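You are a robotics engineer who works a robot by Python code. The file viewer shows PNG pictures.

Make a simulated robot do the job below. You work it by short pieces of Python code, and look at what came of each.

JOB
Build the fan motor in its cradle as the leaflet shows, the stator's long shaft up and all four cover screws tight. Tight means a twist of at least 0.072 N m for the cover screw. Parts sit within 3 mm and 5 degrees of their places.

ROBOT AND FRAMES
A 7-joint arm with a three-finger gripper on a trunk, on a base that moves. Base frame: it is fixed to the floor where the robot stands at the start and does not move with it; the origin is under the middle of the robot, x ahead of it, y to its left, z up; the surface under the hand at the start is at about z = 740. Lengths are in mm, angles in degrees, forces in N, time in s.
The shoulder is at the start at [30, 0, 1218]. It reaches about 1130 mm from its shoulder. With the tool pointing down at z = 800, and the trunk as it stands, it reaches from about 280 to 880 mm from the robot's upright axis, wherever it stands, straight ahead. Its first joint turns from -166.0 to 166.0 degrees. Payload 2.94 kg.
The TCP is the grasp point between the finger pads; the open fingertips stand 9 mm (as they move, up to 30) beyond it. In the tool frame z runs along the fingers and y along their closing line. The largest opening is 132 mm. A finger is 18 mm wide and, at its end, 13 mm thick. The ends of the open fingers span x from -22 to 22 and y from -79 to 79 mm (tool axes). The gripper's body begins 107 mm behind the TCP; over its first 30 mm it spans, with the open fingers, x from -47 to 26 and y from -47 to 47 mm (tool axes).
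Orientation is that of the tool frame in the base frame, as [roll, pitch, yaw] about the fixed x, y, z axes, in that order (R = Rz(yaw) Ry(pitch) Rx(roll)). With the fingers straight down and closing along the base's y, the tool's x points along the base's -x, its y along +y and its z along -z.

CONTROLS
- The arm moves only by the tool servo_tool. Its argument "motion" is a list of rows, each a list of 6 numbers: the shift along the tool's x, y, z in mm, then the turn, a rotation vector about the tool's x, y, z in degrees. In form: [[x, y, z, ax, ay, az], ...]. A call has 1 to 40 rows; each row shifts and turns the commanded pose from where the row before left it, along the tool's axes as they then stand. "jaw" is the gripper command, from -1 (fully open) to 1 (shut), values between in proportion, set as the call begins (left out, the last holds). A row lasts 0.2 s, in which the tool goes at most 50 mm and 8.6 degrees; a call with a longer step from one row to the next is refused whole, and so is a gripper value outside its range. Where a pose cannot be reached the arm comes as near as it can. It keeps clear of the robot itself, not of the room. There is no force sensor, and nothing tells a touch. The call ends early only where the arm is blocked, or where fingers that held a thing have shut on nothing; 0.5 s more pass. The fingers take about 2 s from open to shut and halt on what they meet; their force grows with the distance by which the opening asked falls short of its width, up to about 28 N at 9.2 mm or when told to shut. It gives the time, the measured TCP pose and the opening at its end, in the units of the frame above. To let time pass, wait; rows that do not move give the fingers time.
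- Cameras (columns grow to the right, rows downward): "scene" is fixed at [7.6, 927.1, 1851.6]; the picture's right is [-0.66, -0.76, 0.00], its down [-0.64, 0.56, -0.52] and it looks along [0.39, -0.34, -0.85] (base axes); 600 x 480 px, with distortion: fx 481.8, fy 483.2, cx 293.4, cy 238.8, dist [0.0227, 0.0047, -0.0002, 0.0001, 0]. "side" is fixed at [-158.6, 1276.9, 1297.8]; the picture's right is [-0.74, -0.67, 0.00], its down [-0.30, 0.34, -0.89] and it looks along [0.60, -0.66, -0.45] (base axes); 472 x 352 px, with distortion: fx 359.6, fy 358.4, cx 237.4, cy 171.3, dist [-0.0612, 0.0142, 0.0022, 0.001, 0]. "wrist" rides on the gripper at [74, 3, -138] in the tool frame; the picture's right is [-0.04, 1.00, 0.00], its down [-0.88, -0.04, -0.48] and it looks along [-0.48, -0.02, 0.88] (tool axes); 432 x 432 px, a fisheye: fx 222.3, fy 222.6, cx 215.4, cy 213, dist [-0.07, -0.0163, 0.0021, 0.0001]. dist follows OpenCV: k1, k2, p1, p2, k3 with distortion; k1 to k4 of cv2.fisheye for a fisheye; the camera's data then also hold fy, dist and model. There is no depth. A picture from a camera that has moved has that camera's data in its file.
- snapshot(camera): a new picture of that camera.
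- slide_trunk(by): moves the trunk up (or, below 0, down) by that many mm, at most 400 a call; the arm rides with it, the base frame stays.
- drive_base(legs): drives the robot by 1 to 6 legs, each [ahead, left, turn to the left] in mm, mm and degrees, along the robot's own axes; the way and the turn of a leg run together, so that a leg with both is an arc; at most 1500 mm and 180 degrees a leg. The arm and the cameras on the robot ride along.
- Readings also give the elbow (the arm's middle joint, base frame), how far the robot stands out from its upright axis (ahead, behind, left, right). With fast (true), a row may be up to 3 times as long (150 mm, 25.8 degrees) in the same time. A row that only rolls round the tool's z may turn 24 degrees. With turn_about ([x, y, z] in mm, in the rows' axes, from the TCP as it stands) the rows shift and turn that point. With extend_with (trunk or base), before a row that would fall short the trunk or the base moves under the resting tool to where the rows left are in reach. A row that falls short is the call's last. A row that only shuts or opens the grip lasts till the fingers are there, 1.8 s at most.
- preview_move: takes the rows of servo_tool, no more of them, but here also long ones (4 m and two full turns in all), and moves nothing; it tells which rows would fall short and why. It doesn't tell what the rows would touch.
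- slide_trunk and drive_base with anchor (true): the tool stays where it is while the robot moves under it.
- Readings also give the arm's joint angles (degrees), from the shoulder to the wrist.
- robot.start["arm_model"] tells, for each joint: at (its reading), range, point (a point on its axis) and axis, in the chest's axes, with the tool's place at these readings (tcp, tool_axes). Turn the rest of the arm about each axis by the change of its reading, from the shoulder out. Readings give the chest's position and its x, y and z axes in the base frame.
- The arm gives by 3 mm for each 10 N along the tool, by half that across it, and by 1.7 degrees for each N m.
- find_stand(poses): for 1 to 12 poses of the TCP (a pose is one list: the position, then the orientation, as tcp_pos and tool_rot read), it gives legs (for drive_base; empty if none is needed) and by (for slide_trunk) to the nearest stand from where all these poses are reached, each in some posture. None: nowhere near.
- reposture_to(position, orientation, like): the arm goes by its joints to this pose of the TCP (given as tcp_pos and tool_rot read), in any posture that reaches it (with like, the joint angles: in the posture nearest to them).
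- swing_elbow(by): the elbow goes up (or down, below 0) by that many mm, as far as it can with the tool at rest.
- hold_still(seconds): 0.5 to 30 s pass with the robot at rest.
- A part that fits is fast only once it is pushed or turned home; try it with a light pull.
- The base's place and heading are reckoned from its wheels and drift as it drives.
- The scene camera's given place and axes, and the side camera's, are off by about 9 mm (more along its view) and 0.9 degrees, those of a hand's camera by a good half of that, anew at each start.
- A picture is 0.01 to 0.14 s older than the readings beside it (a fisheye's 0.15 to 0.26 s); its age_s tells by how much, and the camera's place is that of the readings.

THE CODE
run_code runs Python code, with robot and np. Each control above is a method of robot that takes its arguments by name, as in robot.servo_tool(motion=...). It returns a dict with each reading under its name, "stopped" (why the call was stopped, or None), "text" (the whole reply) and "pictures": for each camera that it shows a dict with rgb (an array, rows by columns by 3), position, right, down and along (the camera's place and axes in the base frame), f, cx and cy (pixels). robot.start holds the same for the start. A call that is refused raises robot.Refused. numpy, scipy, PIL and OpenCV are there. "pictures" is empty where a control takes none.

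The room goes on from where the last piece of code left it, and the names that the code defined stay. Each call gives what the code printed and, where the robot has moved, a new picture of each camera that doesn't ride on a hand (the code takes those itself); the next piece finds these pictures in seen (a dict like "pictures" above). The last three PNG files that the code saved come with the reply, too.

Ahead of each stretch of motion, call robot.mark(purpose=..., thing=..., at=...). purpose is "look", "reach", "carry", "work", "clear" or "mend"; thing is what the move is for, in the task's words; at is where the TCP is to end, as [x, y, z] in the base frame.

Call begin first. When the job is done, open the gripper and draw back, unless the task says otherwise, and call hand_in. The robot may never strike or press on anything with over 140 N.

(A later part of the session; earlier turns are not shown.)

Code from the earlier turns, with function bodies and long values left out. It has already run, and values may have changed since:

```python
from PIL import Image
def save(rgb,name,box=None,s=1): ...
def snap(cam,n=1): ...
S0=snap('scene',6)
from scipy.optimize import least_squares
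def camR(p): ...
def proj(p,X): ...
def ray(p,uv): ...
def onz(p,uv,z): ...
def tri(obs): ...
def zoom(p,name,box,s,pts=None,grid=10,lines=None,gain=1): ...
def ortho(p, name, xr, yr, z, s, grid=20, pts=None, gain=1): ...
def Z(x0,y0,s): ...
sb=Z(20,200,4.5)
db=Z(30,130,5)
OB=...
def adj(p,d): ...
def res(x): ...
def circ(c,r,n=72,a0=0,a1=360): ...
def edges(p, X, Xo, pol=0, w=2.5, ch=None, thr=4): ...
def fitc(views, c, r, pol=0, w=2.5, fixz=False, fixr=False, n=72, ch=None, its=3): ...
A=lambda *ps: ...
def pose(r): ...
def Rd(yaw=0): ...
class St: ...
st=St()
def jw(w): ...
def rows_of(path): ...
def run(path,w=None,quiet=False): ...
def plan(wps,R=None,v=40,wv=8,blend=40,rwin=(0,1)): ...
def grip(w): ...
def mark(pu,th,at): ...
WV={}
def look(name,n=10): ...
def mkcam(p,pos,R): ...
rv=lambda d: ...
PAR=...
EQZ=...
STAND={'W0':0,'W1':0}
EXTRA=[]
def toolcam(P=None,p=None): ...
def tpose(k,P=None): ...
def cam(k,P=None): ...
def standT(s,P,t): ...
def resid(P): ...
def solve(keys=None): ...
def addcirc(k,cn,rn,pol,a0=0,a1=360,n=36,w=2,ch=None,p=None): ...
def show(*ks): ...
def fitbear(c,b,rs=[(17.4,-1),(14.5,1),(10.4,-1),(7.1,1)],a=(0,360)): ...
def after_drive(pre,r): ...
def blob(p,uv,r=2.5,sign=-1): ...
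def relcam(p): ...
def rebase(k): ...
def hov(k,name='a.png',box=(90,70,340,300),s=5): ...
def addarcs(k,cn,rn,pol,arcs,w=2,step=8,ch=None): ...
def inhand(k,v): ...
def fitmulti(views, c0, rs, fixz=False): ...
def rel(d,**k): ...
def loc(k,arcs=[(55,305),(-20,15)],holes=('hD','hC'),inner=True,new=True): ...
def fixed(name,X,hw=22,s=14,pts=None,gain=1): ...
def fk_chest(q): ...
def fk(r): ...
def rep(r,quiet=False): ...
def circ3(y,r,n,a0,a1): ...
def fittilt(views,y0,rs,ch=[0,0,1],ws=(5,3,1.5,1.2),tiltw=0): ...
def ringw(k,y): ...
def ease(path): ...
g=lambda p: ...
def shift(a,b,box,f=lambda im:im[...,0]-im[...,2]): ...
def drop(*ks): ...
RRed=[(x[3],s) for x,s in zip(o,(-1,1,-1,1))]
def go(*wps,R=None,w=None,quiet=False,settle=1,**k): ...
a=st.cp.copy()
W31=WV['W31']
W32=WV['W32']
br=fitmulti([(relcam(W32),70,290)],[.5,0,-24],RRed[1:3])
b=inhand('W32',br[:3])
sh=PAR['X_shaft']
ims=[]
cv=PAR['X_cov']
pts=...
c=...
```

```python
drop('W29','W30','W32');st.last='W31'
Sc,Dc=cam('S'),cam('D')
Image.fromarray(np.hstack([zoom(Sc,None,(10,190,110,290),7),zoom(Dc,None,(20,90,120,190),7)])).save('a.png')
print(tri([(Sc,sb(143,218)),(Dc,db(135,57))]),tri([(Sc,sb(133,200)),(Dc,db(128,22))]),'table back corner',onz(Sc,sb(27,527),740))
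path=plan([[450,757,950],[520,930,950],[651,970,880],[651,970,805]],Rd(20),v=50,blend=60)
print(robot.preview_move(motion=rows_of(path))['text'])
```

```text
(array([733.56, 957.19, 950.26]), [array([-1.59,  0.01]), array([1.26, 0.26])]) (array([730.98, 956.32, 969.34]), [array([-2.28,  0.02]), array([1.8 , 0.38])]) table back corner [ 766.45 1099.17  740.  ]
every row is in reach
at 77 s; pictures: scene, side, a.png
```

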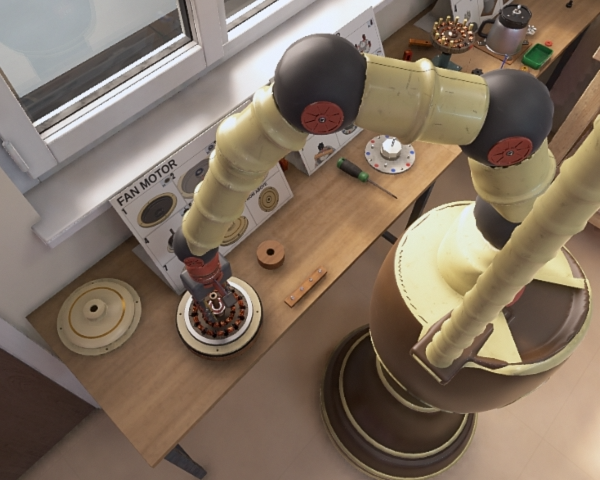

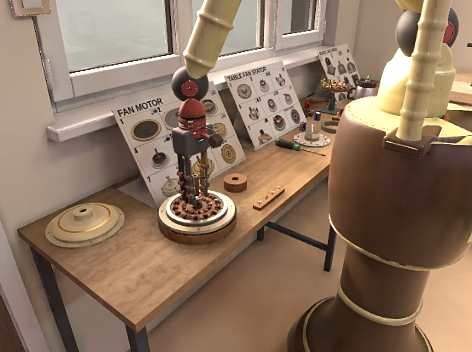

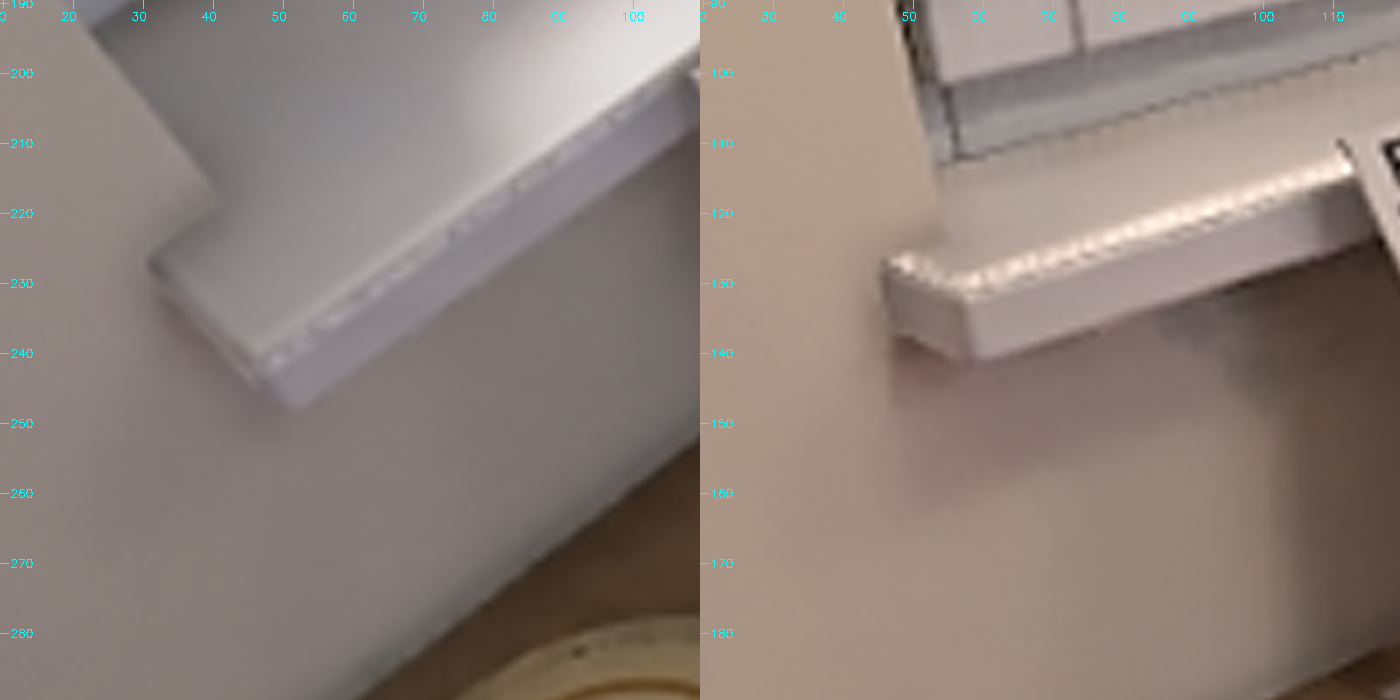

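```python
mark('clear','red bearing',[451,757,925])
a=st.cp.copy();run([(a+[0,0,4],st.cR),(a+[0,0,6.5],st.cR),(a+[0,0,6.5],st.cR),(a+[0,0,6.5],st.cR)],w=68)
assert st.r['gripper_width']>50
mark('reach','cover',[651,970,803])
go([450.7,757.4,950],[540,935,915],[651,970.4,880],[651,970.4,832],R=Rd(),v=42,blend=38)
W33=look('W33');W33['sig']=2;STAND['W33']=1;PAR['V_W33']=PAR['V_W31'].copy();c=cam('W33')
zoom(c,'a.png',(0,0,432,432),3,proj(c,np.vstack([circ(cv,24.7,24),circ([cv[0],cv[1],744],99.6),[PAR['X_'+n] for n in OB]])),grid=20);fixed('b.png',[450,753,810],44,8)
```

```text
t 78.4 cmd [450.7 757.4 836.5] w 67.7 | tcp-cmd [-2.3  1.   2.3] fk-cmd [-5.18 -0.37  6.25] rot-cmd [ 0.3 -0.2  0. ] chest [61.8, 376.1, 1221.3] 
t 81.8 cmd [651.  970.4 832. ] w 67.7 | tcp-cmd [-0.3  2.8  2.2] fk-cmd [-2.73 -1.36  6.41] rot-cmd [ 0.2 -0.2  0. ] chest [64.2, 376.7, 1220.2]
at 82 s; pictures: scene, side, a.png, b.png
```

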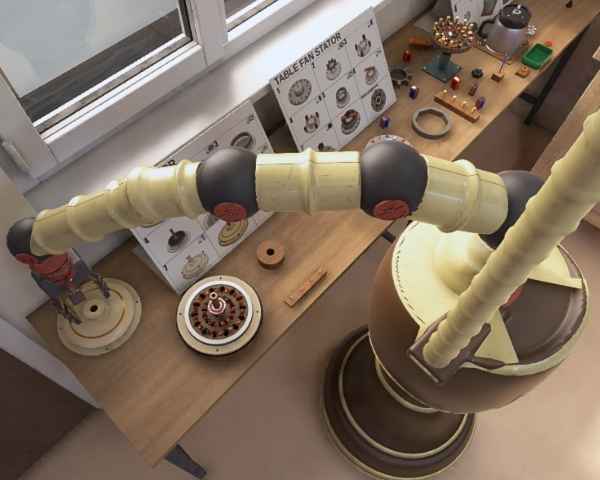

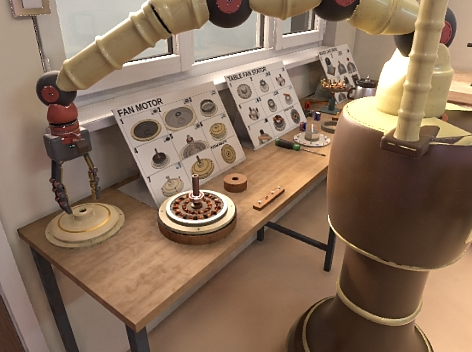

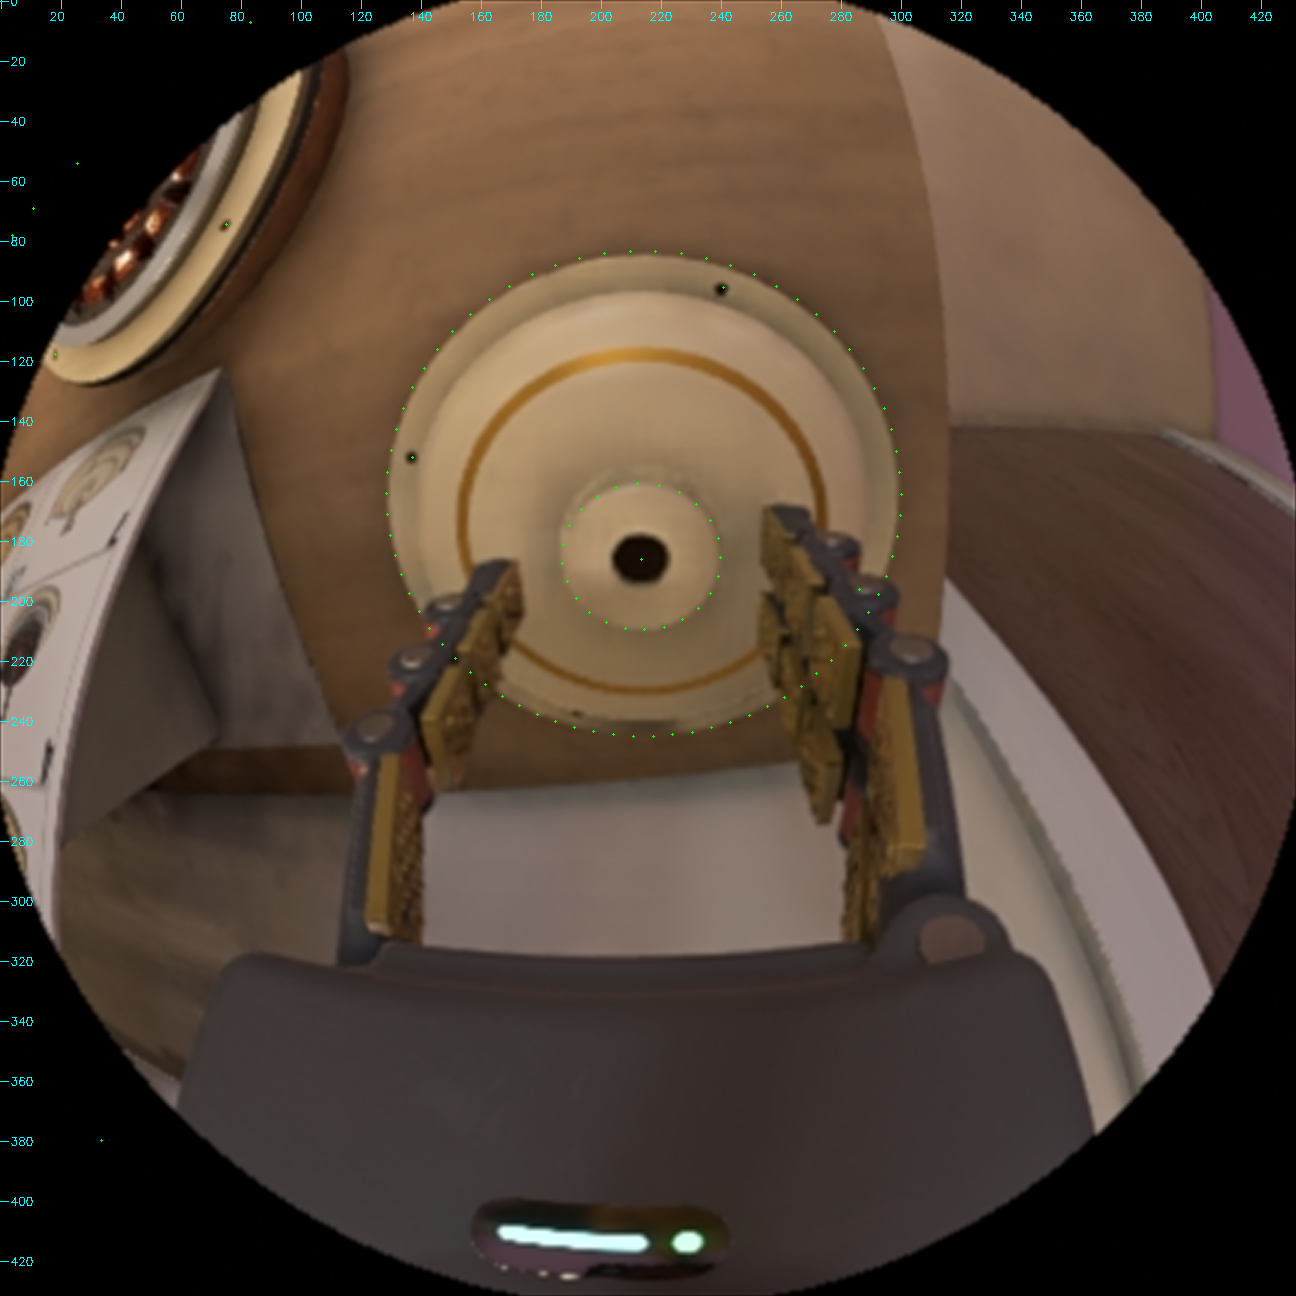

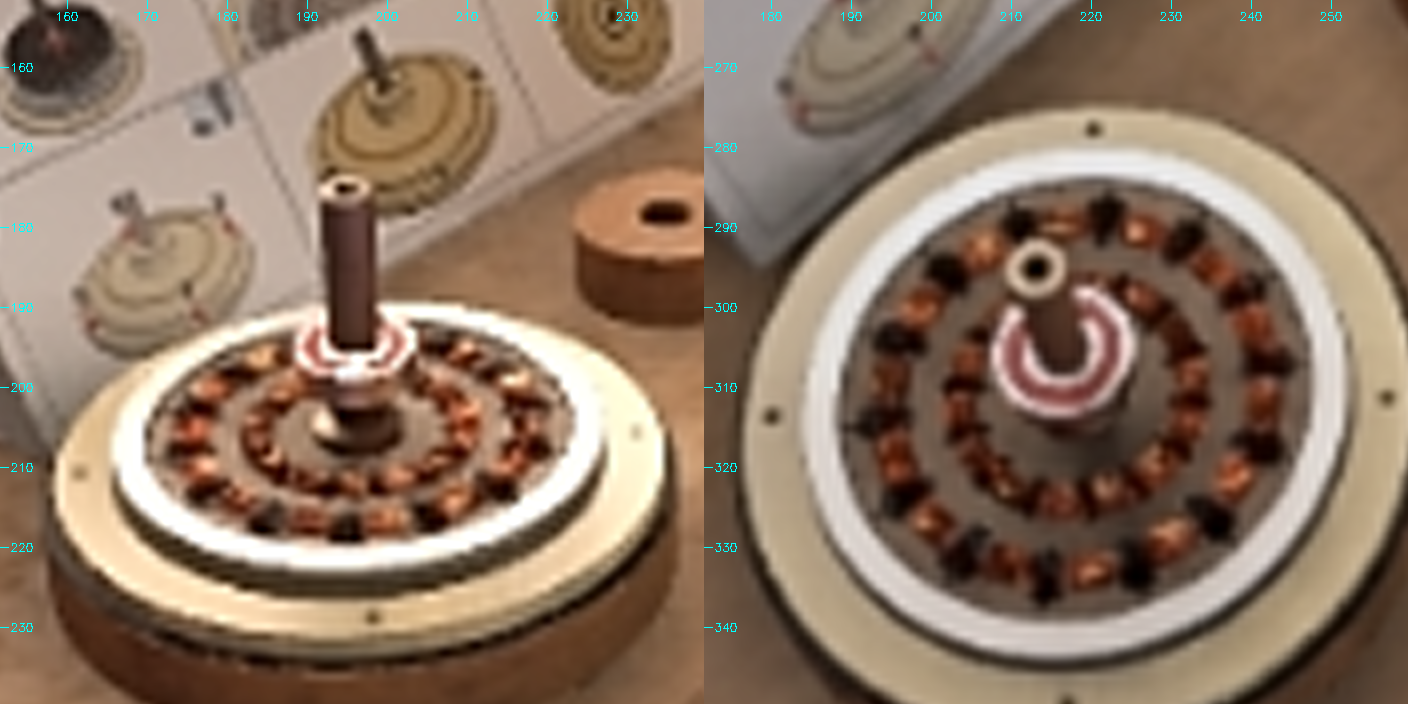

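```python
S33,D33=st.S,st.D
zz=Z(0,0,3)
for n,uv,r_ in [('c2',(721,289),4),('c3',(411,457),4),('cov',(640,558),12),('hB',(225,225),3.5),('hA',(55,354),2.5)]: OB[n]['W33']=blob(W33,zz(*uv),r_)
OB['c4']=dict(W33=blob(W33,zz(577,713),2.6),S=blob(S0,sb(327,374),1.8));PAR['X_c4']=np.array([736,935,744.]);EQZ.append(('c1','c4'))
PAR['X_cf']=np.array([650.9,965.9,744]);PAR['R_co']=np.array([99.6]);EQZ.append(('c1','cf'))
EXTRA.append(lambda P:np.r_[(P['X_cf']-P['X_cov'])[:2],(P['X_cf']-(P['X_c1']+P['X_c3'])/2)[:2],(P['X_cf']-(P['X_c2']+P['X_c4'])/2)[:2]]/.1)
for n in ['c1','c2','c3','hA','hB','hC','hD']: OB[n]['S']=blob(S0,OB[n]['S'],2.2)
solve(['V_W33']);addarcs('W33','cf','co',-1,[(75,290),(-28,28)],ch=[0,1,0]);addcirc('S','cf','co',-1,ch=[0,1,0])
solve();show('he','V_W33','X_cov','X_cf','R_co','X_fl','V_W31','R_fo')
ang=lambda a,b:(np.degrees(np.arctan2(*(a-b)[1::-1]))%90,np.linalg.norm((a-b)[:2]))
print([np.round(ang(PAR['X_c%d'%i],PAR['X_cf']),2) for i in (1,2,3,4)],[np.round(ang(PAR['X_h'+i],PAR['X_fl']),2) for i in 'ABCD'])
c=cam('W33');print(fitc(A(c),PAR['X_cov'],9,1,fixz=True)[:2])
t,R=tpose('W33');d=PAR['X_cov']-[.45,.1,-19.7]-t;print(d)
rel(d,v=14,settle=0);grip(0)
W34=look('W34');zoom(W34,'a.png',(100,65,330,285),5)
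```

```text
cost 296.6938051060499 2182
cost 289.96895992781725 2249
he [ 3.19 -0.74 -6.35 -0.72 -0.39 -0.25] +- [0.33 0.43 1.34 0.09 0.07 0.07]
V_W33 [-0.3  -3.85  1.94  0.19 -0.17  0.02] +- [1.47 1.2  0.66 0.12 0.13 0.12]
X_cov [652.21 966.25 783.8 ] +- [1.64 1.21 1.46]
X_cf [652.24 966.25 743.66] +- [1.64 1.21 1.42]
R_co [98.83] +- [0.27]
X_fl [450.65 753.13 774.86] +- [1.24 0.9  1.28]
V_W31 [-0.41 -4.51  1.61  0.11 -0.1   0.03] +- [1.1  0.97 0.6  0.14 0.14 0.15]
R_fo [99.49] +- [0.17]
[array([70.07, 90.64]), array([70.03, 91.01]), array([70.06, 90.65]), array([69.99, 91.14])] [array([50.02, 90.96]), array([49.95, 90.93]), array([50.03, 91.01]), array([49.97, 90.98])]
(array([651.9 , 966.35, 783.8 ,   8.6 ]), np.float64(0.21951165222940336))
[  1.05  -0.4  -30.43]
t 83.3 cmd [652.05 970.   801.57] w 67.7 | tcp-cmd [-1.45  2.5   1.33] fk-cmd [-3.3  -0.25  5.43] rot-cmd [ 0.2 -0.1  0. ] chest [64.2, 376.8, 1220.1] 
t 84.8 cmd [652.05 970.   801.57] w 50.4 | tcp-cmd [-0.15  1.9   1.73] fk-cmd [-2.86 -1.21  6.1 ] rot-cmd [-0.  0. -0.] chest [63.8, 376.5, 1220.2]
at 85 s; pictures: scene, side, a.png
```

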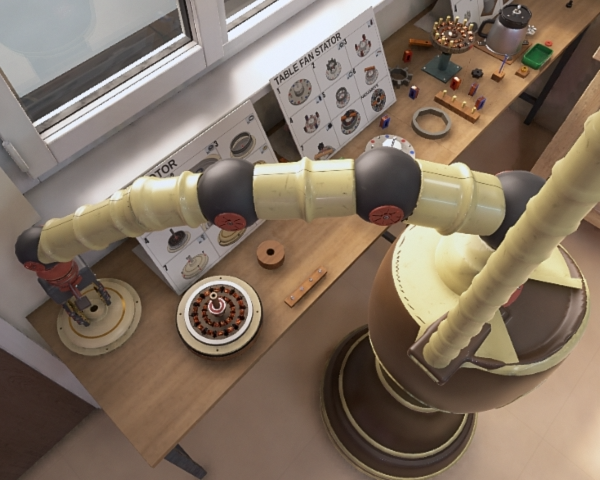

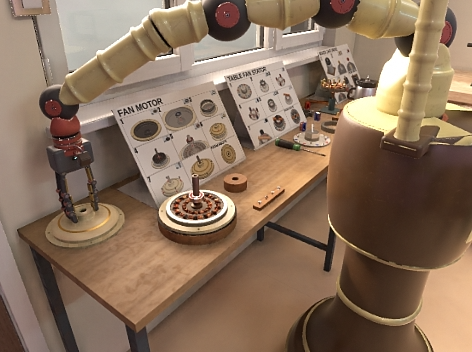

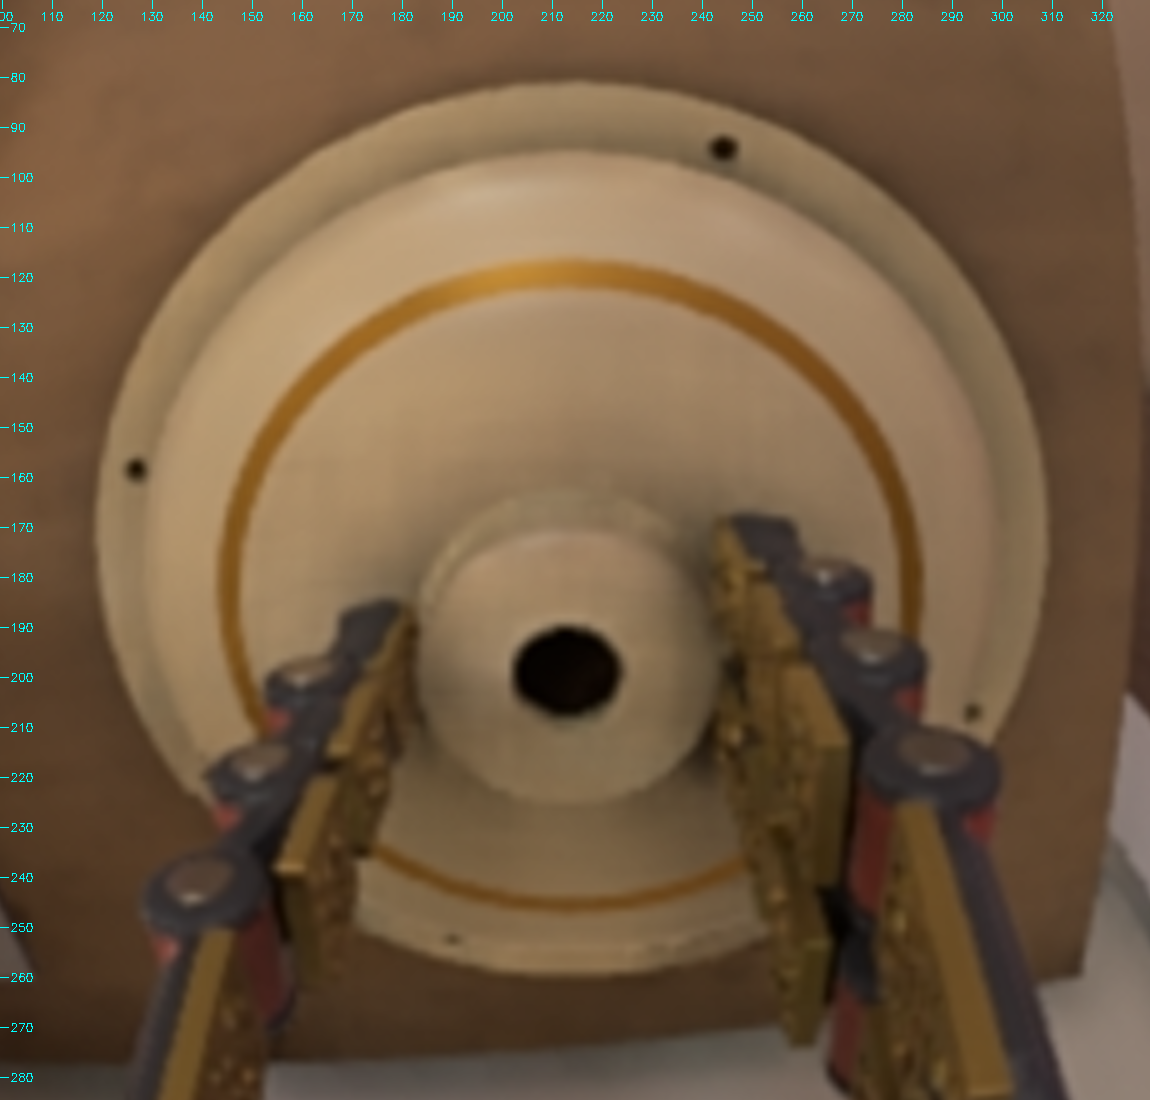

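```python
def fitcover(p,y0,holes=(70,160,250,340),arcs=[(70,290),(-20,25)],c=None):
    # y: flange centre, tilt x,y, yaw (hand-relative by default)
    c=c or relcam(p);x=np.array(y0,float)
    T=lambda y,X:np.asarray(X)@(rv([y[3],y[4],0])@rv([0,0,y[5]])).T+y[:3]
    Hs=np.array([[90.95*np.cos(np.radians(a)),90.95*np.sin(np.radians(a)),0] for a in holes])
    for w in (3,1.5):
        U=np.array([blob(p,u,4.5 if a!=340 else 2.6) for u,a in zip(proj(c,T(x,Hs)),holes)])
        M=[circ([0,0,0],99,30,*a) for a in arcs]+[circ([0,0,40.1],8.65,24)];M2=[circ([0,0,0],100,30,*a) for a in arcs]+[circ([0,0,40.1],9.65,24)]
        E=[edges(c,T(x,m),T(x,m2),0,w) for m,m2 in zip(M,M2)]
        f=lambda y:np.concatenate([(proj(c,T(y,Hs))-U).ravel()*2]+[((proj(c,T(y,m))-e[0])*e[1]).sum(1)[e[2]] for m,e in zip(M,E)])
        o=least_squares(f,x,loss='soft_l1',f_scale=.3);x=o.x
    return x,np.round(o.fun[:2*len(holes)]/2,2)
y34,_=fitcover(W34,[0,0,-60,0,0,0]);print(y34,_)
mark('carry','cover',[450,757,837])
go([652,970,860],[515,925,960],[450.4,757.4,960],[450.4,757.4,945],R=Rd(-20),v=32,blend=60,rwin=(.15,.9))
W35=look('W35');W35['sig']=2;STAND['W35']=1;PAR['V_W35']=PAR['V_W31'].copy();c=cam('W35')
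y35,_=fitcover(W35,y34);print(y35,_)
zoom(c,'a.png',(0,0,432,432),3,proj(c,[PAR['X_'+n] for n in OB]),grid=20);fixed('b.png',[450,753,850],54,6.5)
```

```text
[  0.39  -0.06 -59.62  -0.14  -0.12  -0.08] [-0.23  0.03 -0.07 -0.49  0.14 -0.24  0.35 -0.89]
t 88.5 cmd [450.4 757.4 945. ] w 50.4 | tcp-cmd [-2.5  1.   1. ] fk-cmd [-4.87 -1.16  5.62] rot-cmd [-0.06  0.13  0.3 ] chest [62.6, 376.0, 1221.0] 
[  0.48  -0.09 -59.49  -0.21  -0.08  -0.13] [ 1.31 -4.6   0.13 -0.67  0.51 -0.58  0.09 -0.88]
at 89 s; pictures: scene, side, a.png, b.png
```

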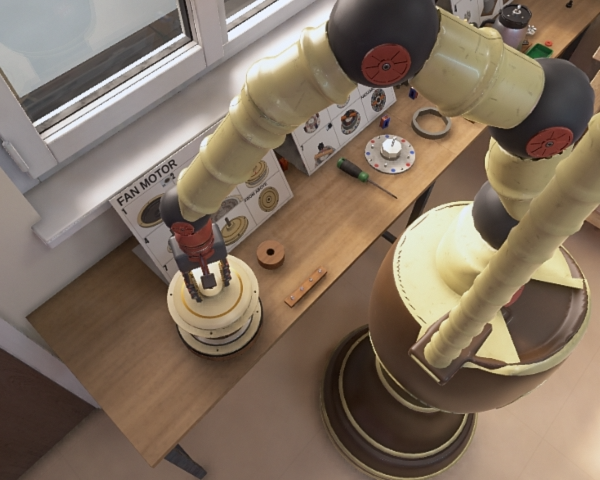

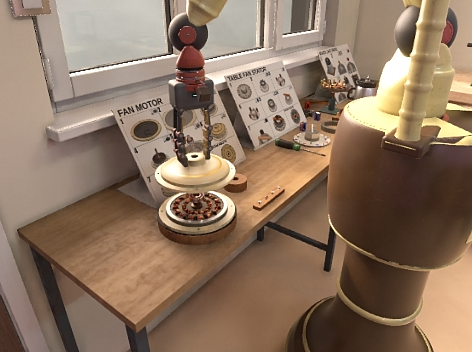

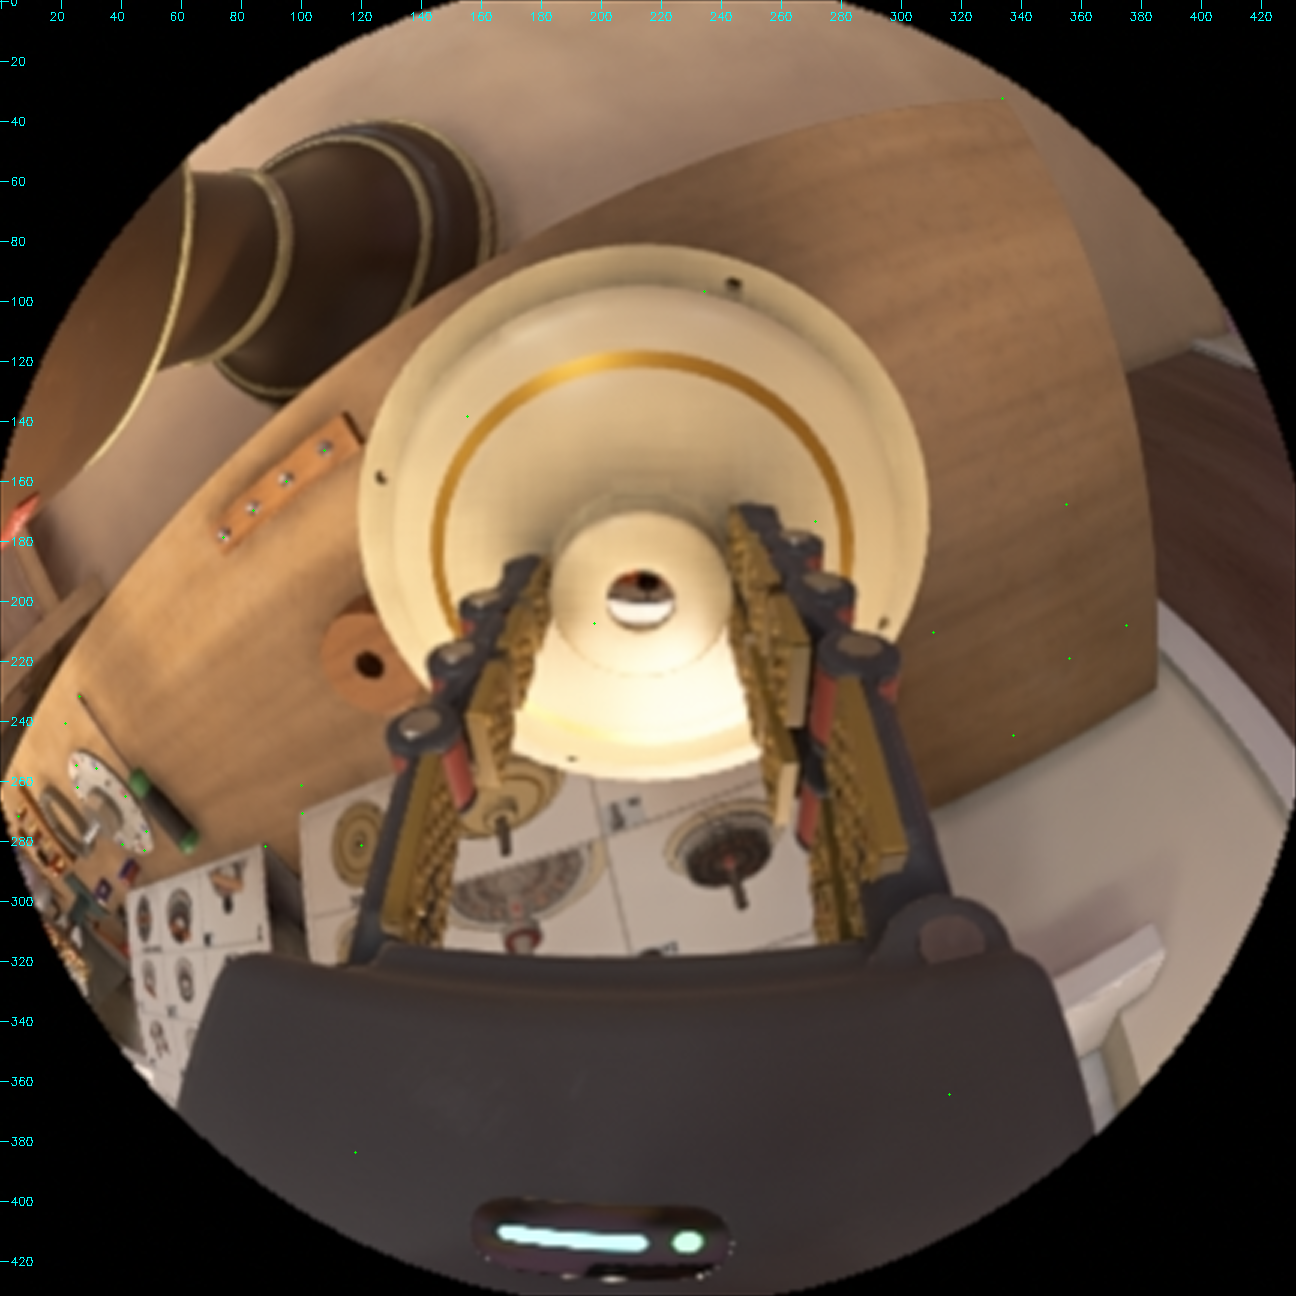

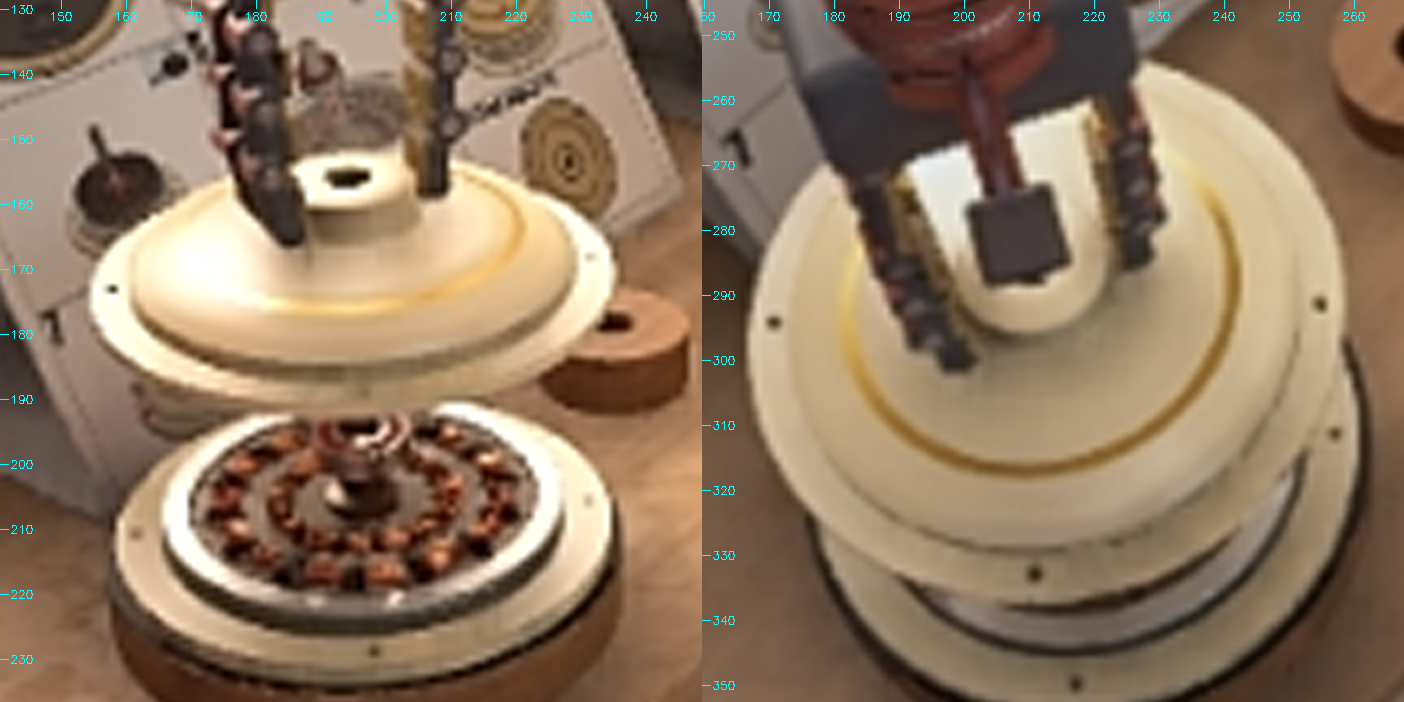

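```python
zz=Z(0,0,3)
for n,uv in [('s4',(326,447)),('s3',(286,478)),('s2',(252,507)),('s1',(223,534)),('tip',(78,693))]: OB[n]['W35']=zz(*uv)
OB['Lc']['W35']=blob(W35,zz(358,843),1.8)
solve(['V_W35']);show('V_W35');print('hub',inhand('W35',y35[:3]+[0,0,40]))
def sceneholes(S,z,c0=(450.5,753)):
    X=np.array([onz(S,blob(S,proj(S,[c0[0]+91*np.cos(np.radians(a)),c0[1]+91*np.sin(np.radians(a)),z]),2.4),z) for a in (50,140,230)])
    m=(X[0]+X[2])/2;return m,np.degrees(np.arctan2(*(X[0]-X[2])[1::-1])),np.linalg.norm(X[0]-X[2])/2,ang(X[1],m)
print(sceneholes(st.S,887),sceneholes(cam('S'),775))
S33=adj(dict(S0,rgb=S33['rgb']),PAR['S']);print('shaft',onz(S33,blob(S33,(213,295),2.6),873.8))
```

```text
cost 294.19463229061796 2273
V_W35 [ 0.45 -4.69  0.93  0.    0.05  0.37] +- [0.74 0.67 0.82 0.12 0.15 0.11]
hub [451.25 752.46 926.44]
(array([449.87, 752.24, 887.  ]), np.float64(50.252956186669614), np.float64(90.85361979108893), (np.float64(50.22570635492309), np.float64(90.54208231073245))) (array([450.7 , 753.11, 775.  ]), np.float64(49.879881934128235), np.float64(90.88267695618163), (np.float64(50.11121588758536), np.float64(90.48877836513387)))
shaft [450.93 752.84 873.8 ]
at 89 s; pictures: none, as the robot has not moved
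```

```python
rel([.1,.45,-46],R=rv([0,0,-.25])@st.cR,v=18)
W36=look('W36');c=relcam(W36);zoom(c,'a.png',(193,179,233,219),22,proj(c,np.vstack([circ([.45,-.07,-26.5],4.4,12),circ([.45,-.07,-19.5],8.65,24)])),gain=1.4)
```

```text
t 90.0 cmd [450.5  757.85 899.  ] w 50.4 | tcp-cmd [-1.8   0.95  0.9 ] fk-cmd [-4.35 -0.99  5.24] rot-cmd [-0.06  0.13 -0.05] chest [62.8, 376.3, 1221.0]
at 90 s; pictures: scene, side, a.png
```

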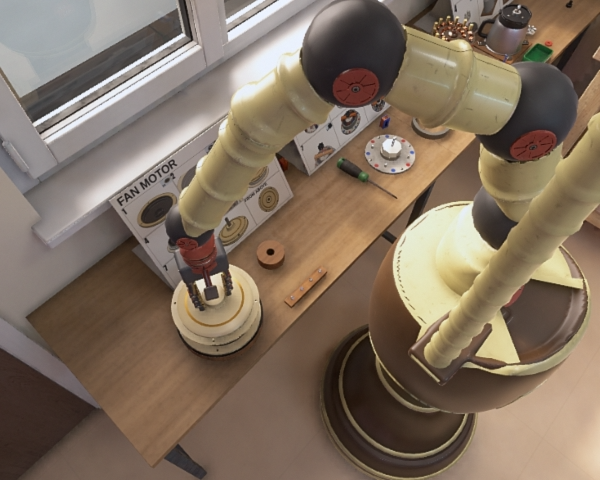

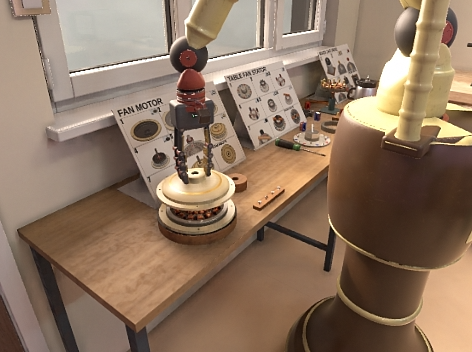

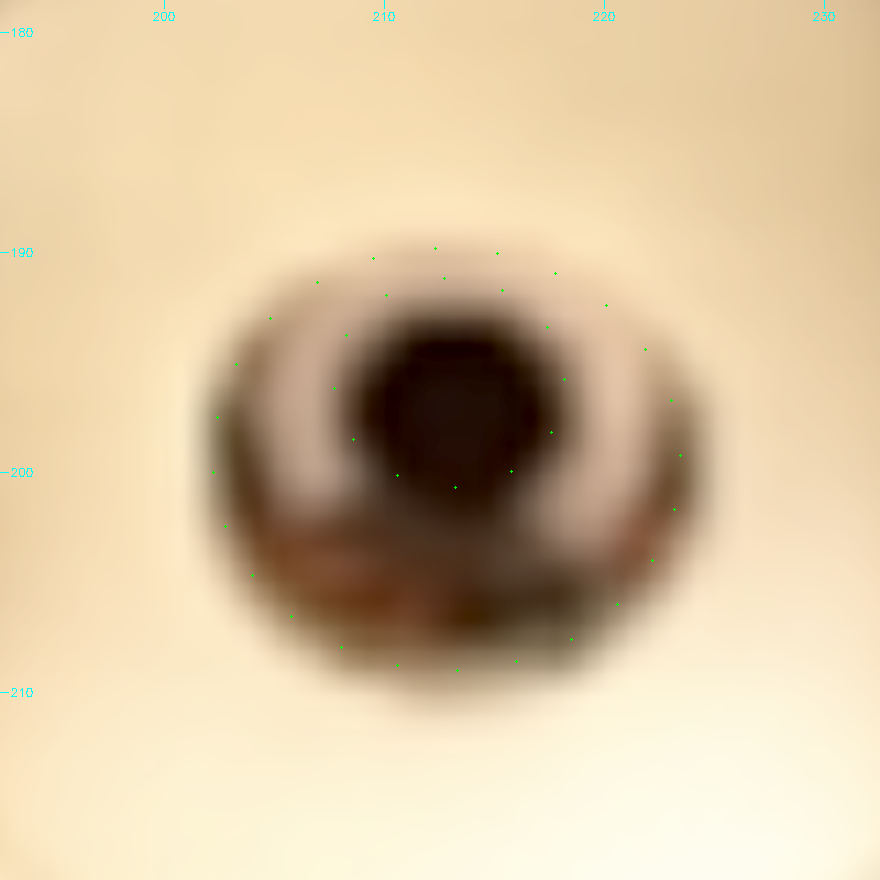

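```python
def dz(): return st.r['tcp_pos'][2]-st.cp[2]
a=st.cp.copy()
go(a+[.3,-.1,-8],a+[.1,-.1,-52],v=14,settle=0)
if dz()<3: rel([0,0,-7],v=6)
W37=look('W37');zoom(W37,'a.png',(100,65,330,285),5);fixed('b.png',[450,753,790],48,7)
print(sceneholes(st.S,st.cp[2]+1-59.5))
```

```text
t 91.6 cmd [450.6  757.75 847.  ] w 50.4 | tcp-cmd [-0.7   1.25  1.4 ] fk-cmd [-4.07 -0.31  5.88] rot-cmd [-0.06  0.13 -0.05] chest [63.0, 376.5, 1221.1] 
t 92.8 cmd [450.6  757.75 840.  ] w 50.4 | tcp-cmd [-1.5   0.25 -0.4 ] fk-cmd [-3.47 -0.92  5.6 ] rot-cmd [ 0.03  0.09 -0.05] chest [62.9, 376.5, 1221.1] 
(array([450.3 , 752.65, 781.5 ]), np.float64(49.65995874320296), np.float64(90.95205926667006), (np.float64(49.63363322018128), np.float64(90.01615767463787)))
at 93 s; pictures: scene, side, a.png, b.png
```

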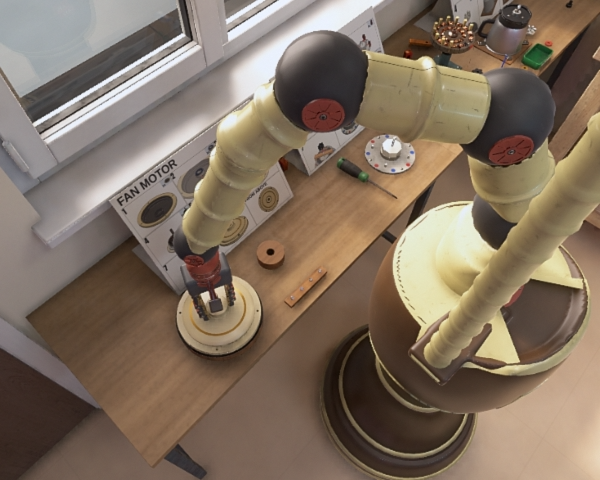

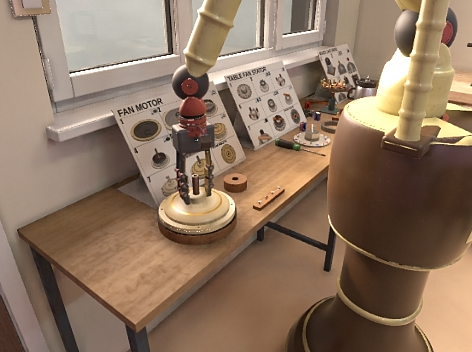

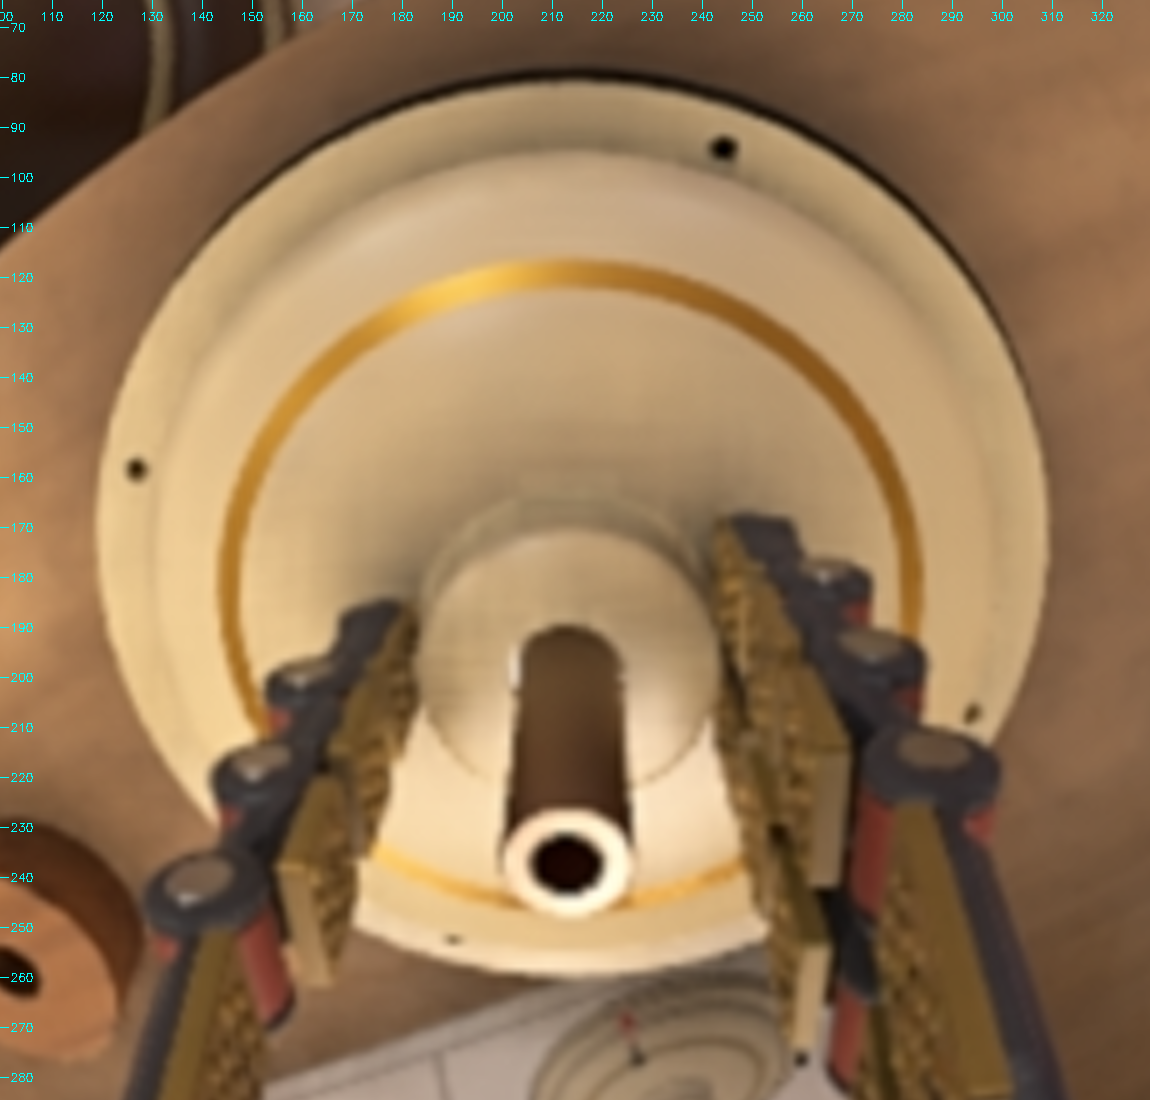

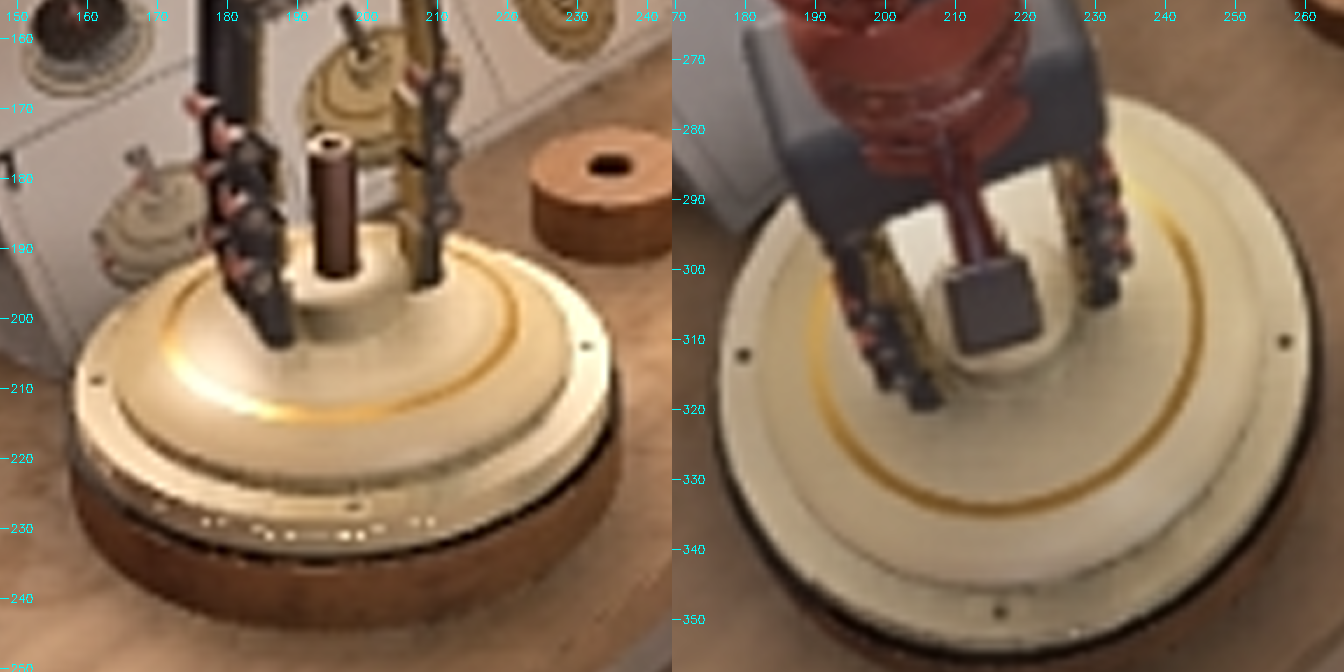

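```python
mark('work','cover',[451,758,834])
rel([.15,.2,-2.2],R=rv([0,0,.38])@st.cR,v=6)
W38=look('W38');W38['sig']=2;STAND['W38']=1;PAR['V_W38']=PAR['V_W35'].copy();PAR['V_W38'][5]=0;c=cam('W38')
fixed('b.png',[450,753,790],48,7);print(sceneholes(st.S,st.cp[2]+1-59.5))
zoom(c,'a.png',(0,30,330,400),3.5,proj(c,[PAR['X_'+n] for n in OB]),grid=20)
Image.fromarray(np.hstack([zoom(p,None,(236,86,252,102),28,gain=1.6,grid=0) for p in (W34,W37,snap('wrist',30))])).save('c.png')
```

```text
t 93.6 cmd [450.75 757.95 837.8 ] w 50.4 | tcp-cmd [-1.85  1.55  2.7 ] fk-cmd [-3.41  0.43  8.21] rot-cmd [0.03 0.09 0.07] chest [62.2, 375.7, 1221.1] 
(array([451.3 , 752.94, 779.3 ]), np.float64(50.04279410580202), np.float64(91.06979940475952), (np.float64(50.137806715194785), np.float64(89.92018745495649)))
at 94 s; pictures: scene, side, b.png, a.png, c.png
```

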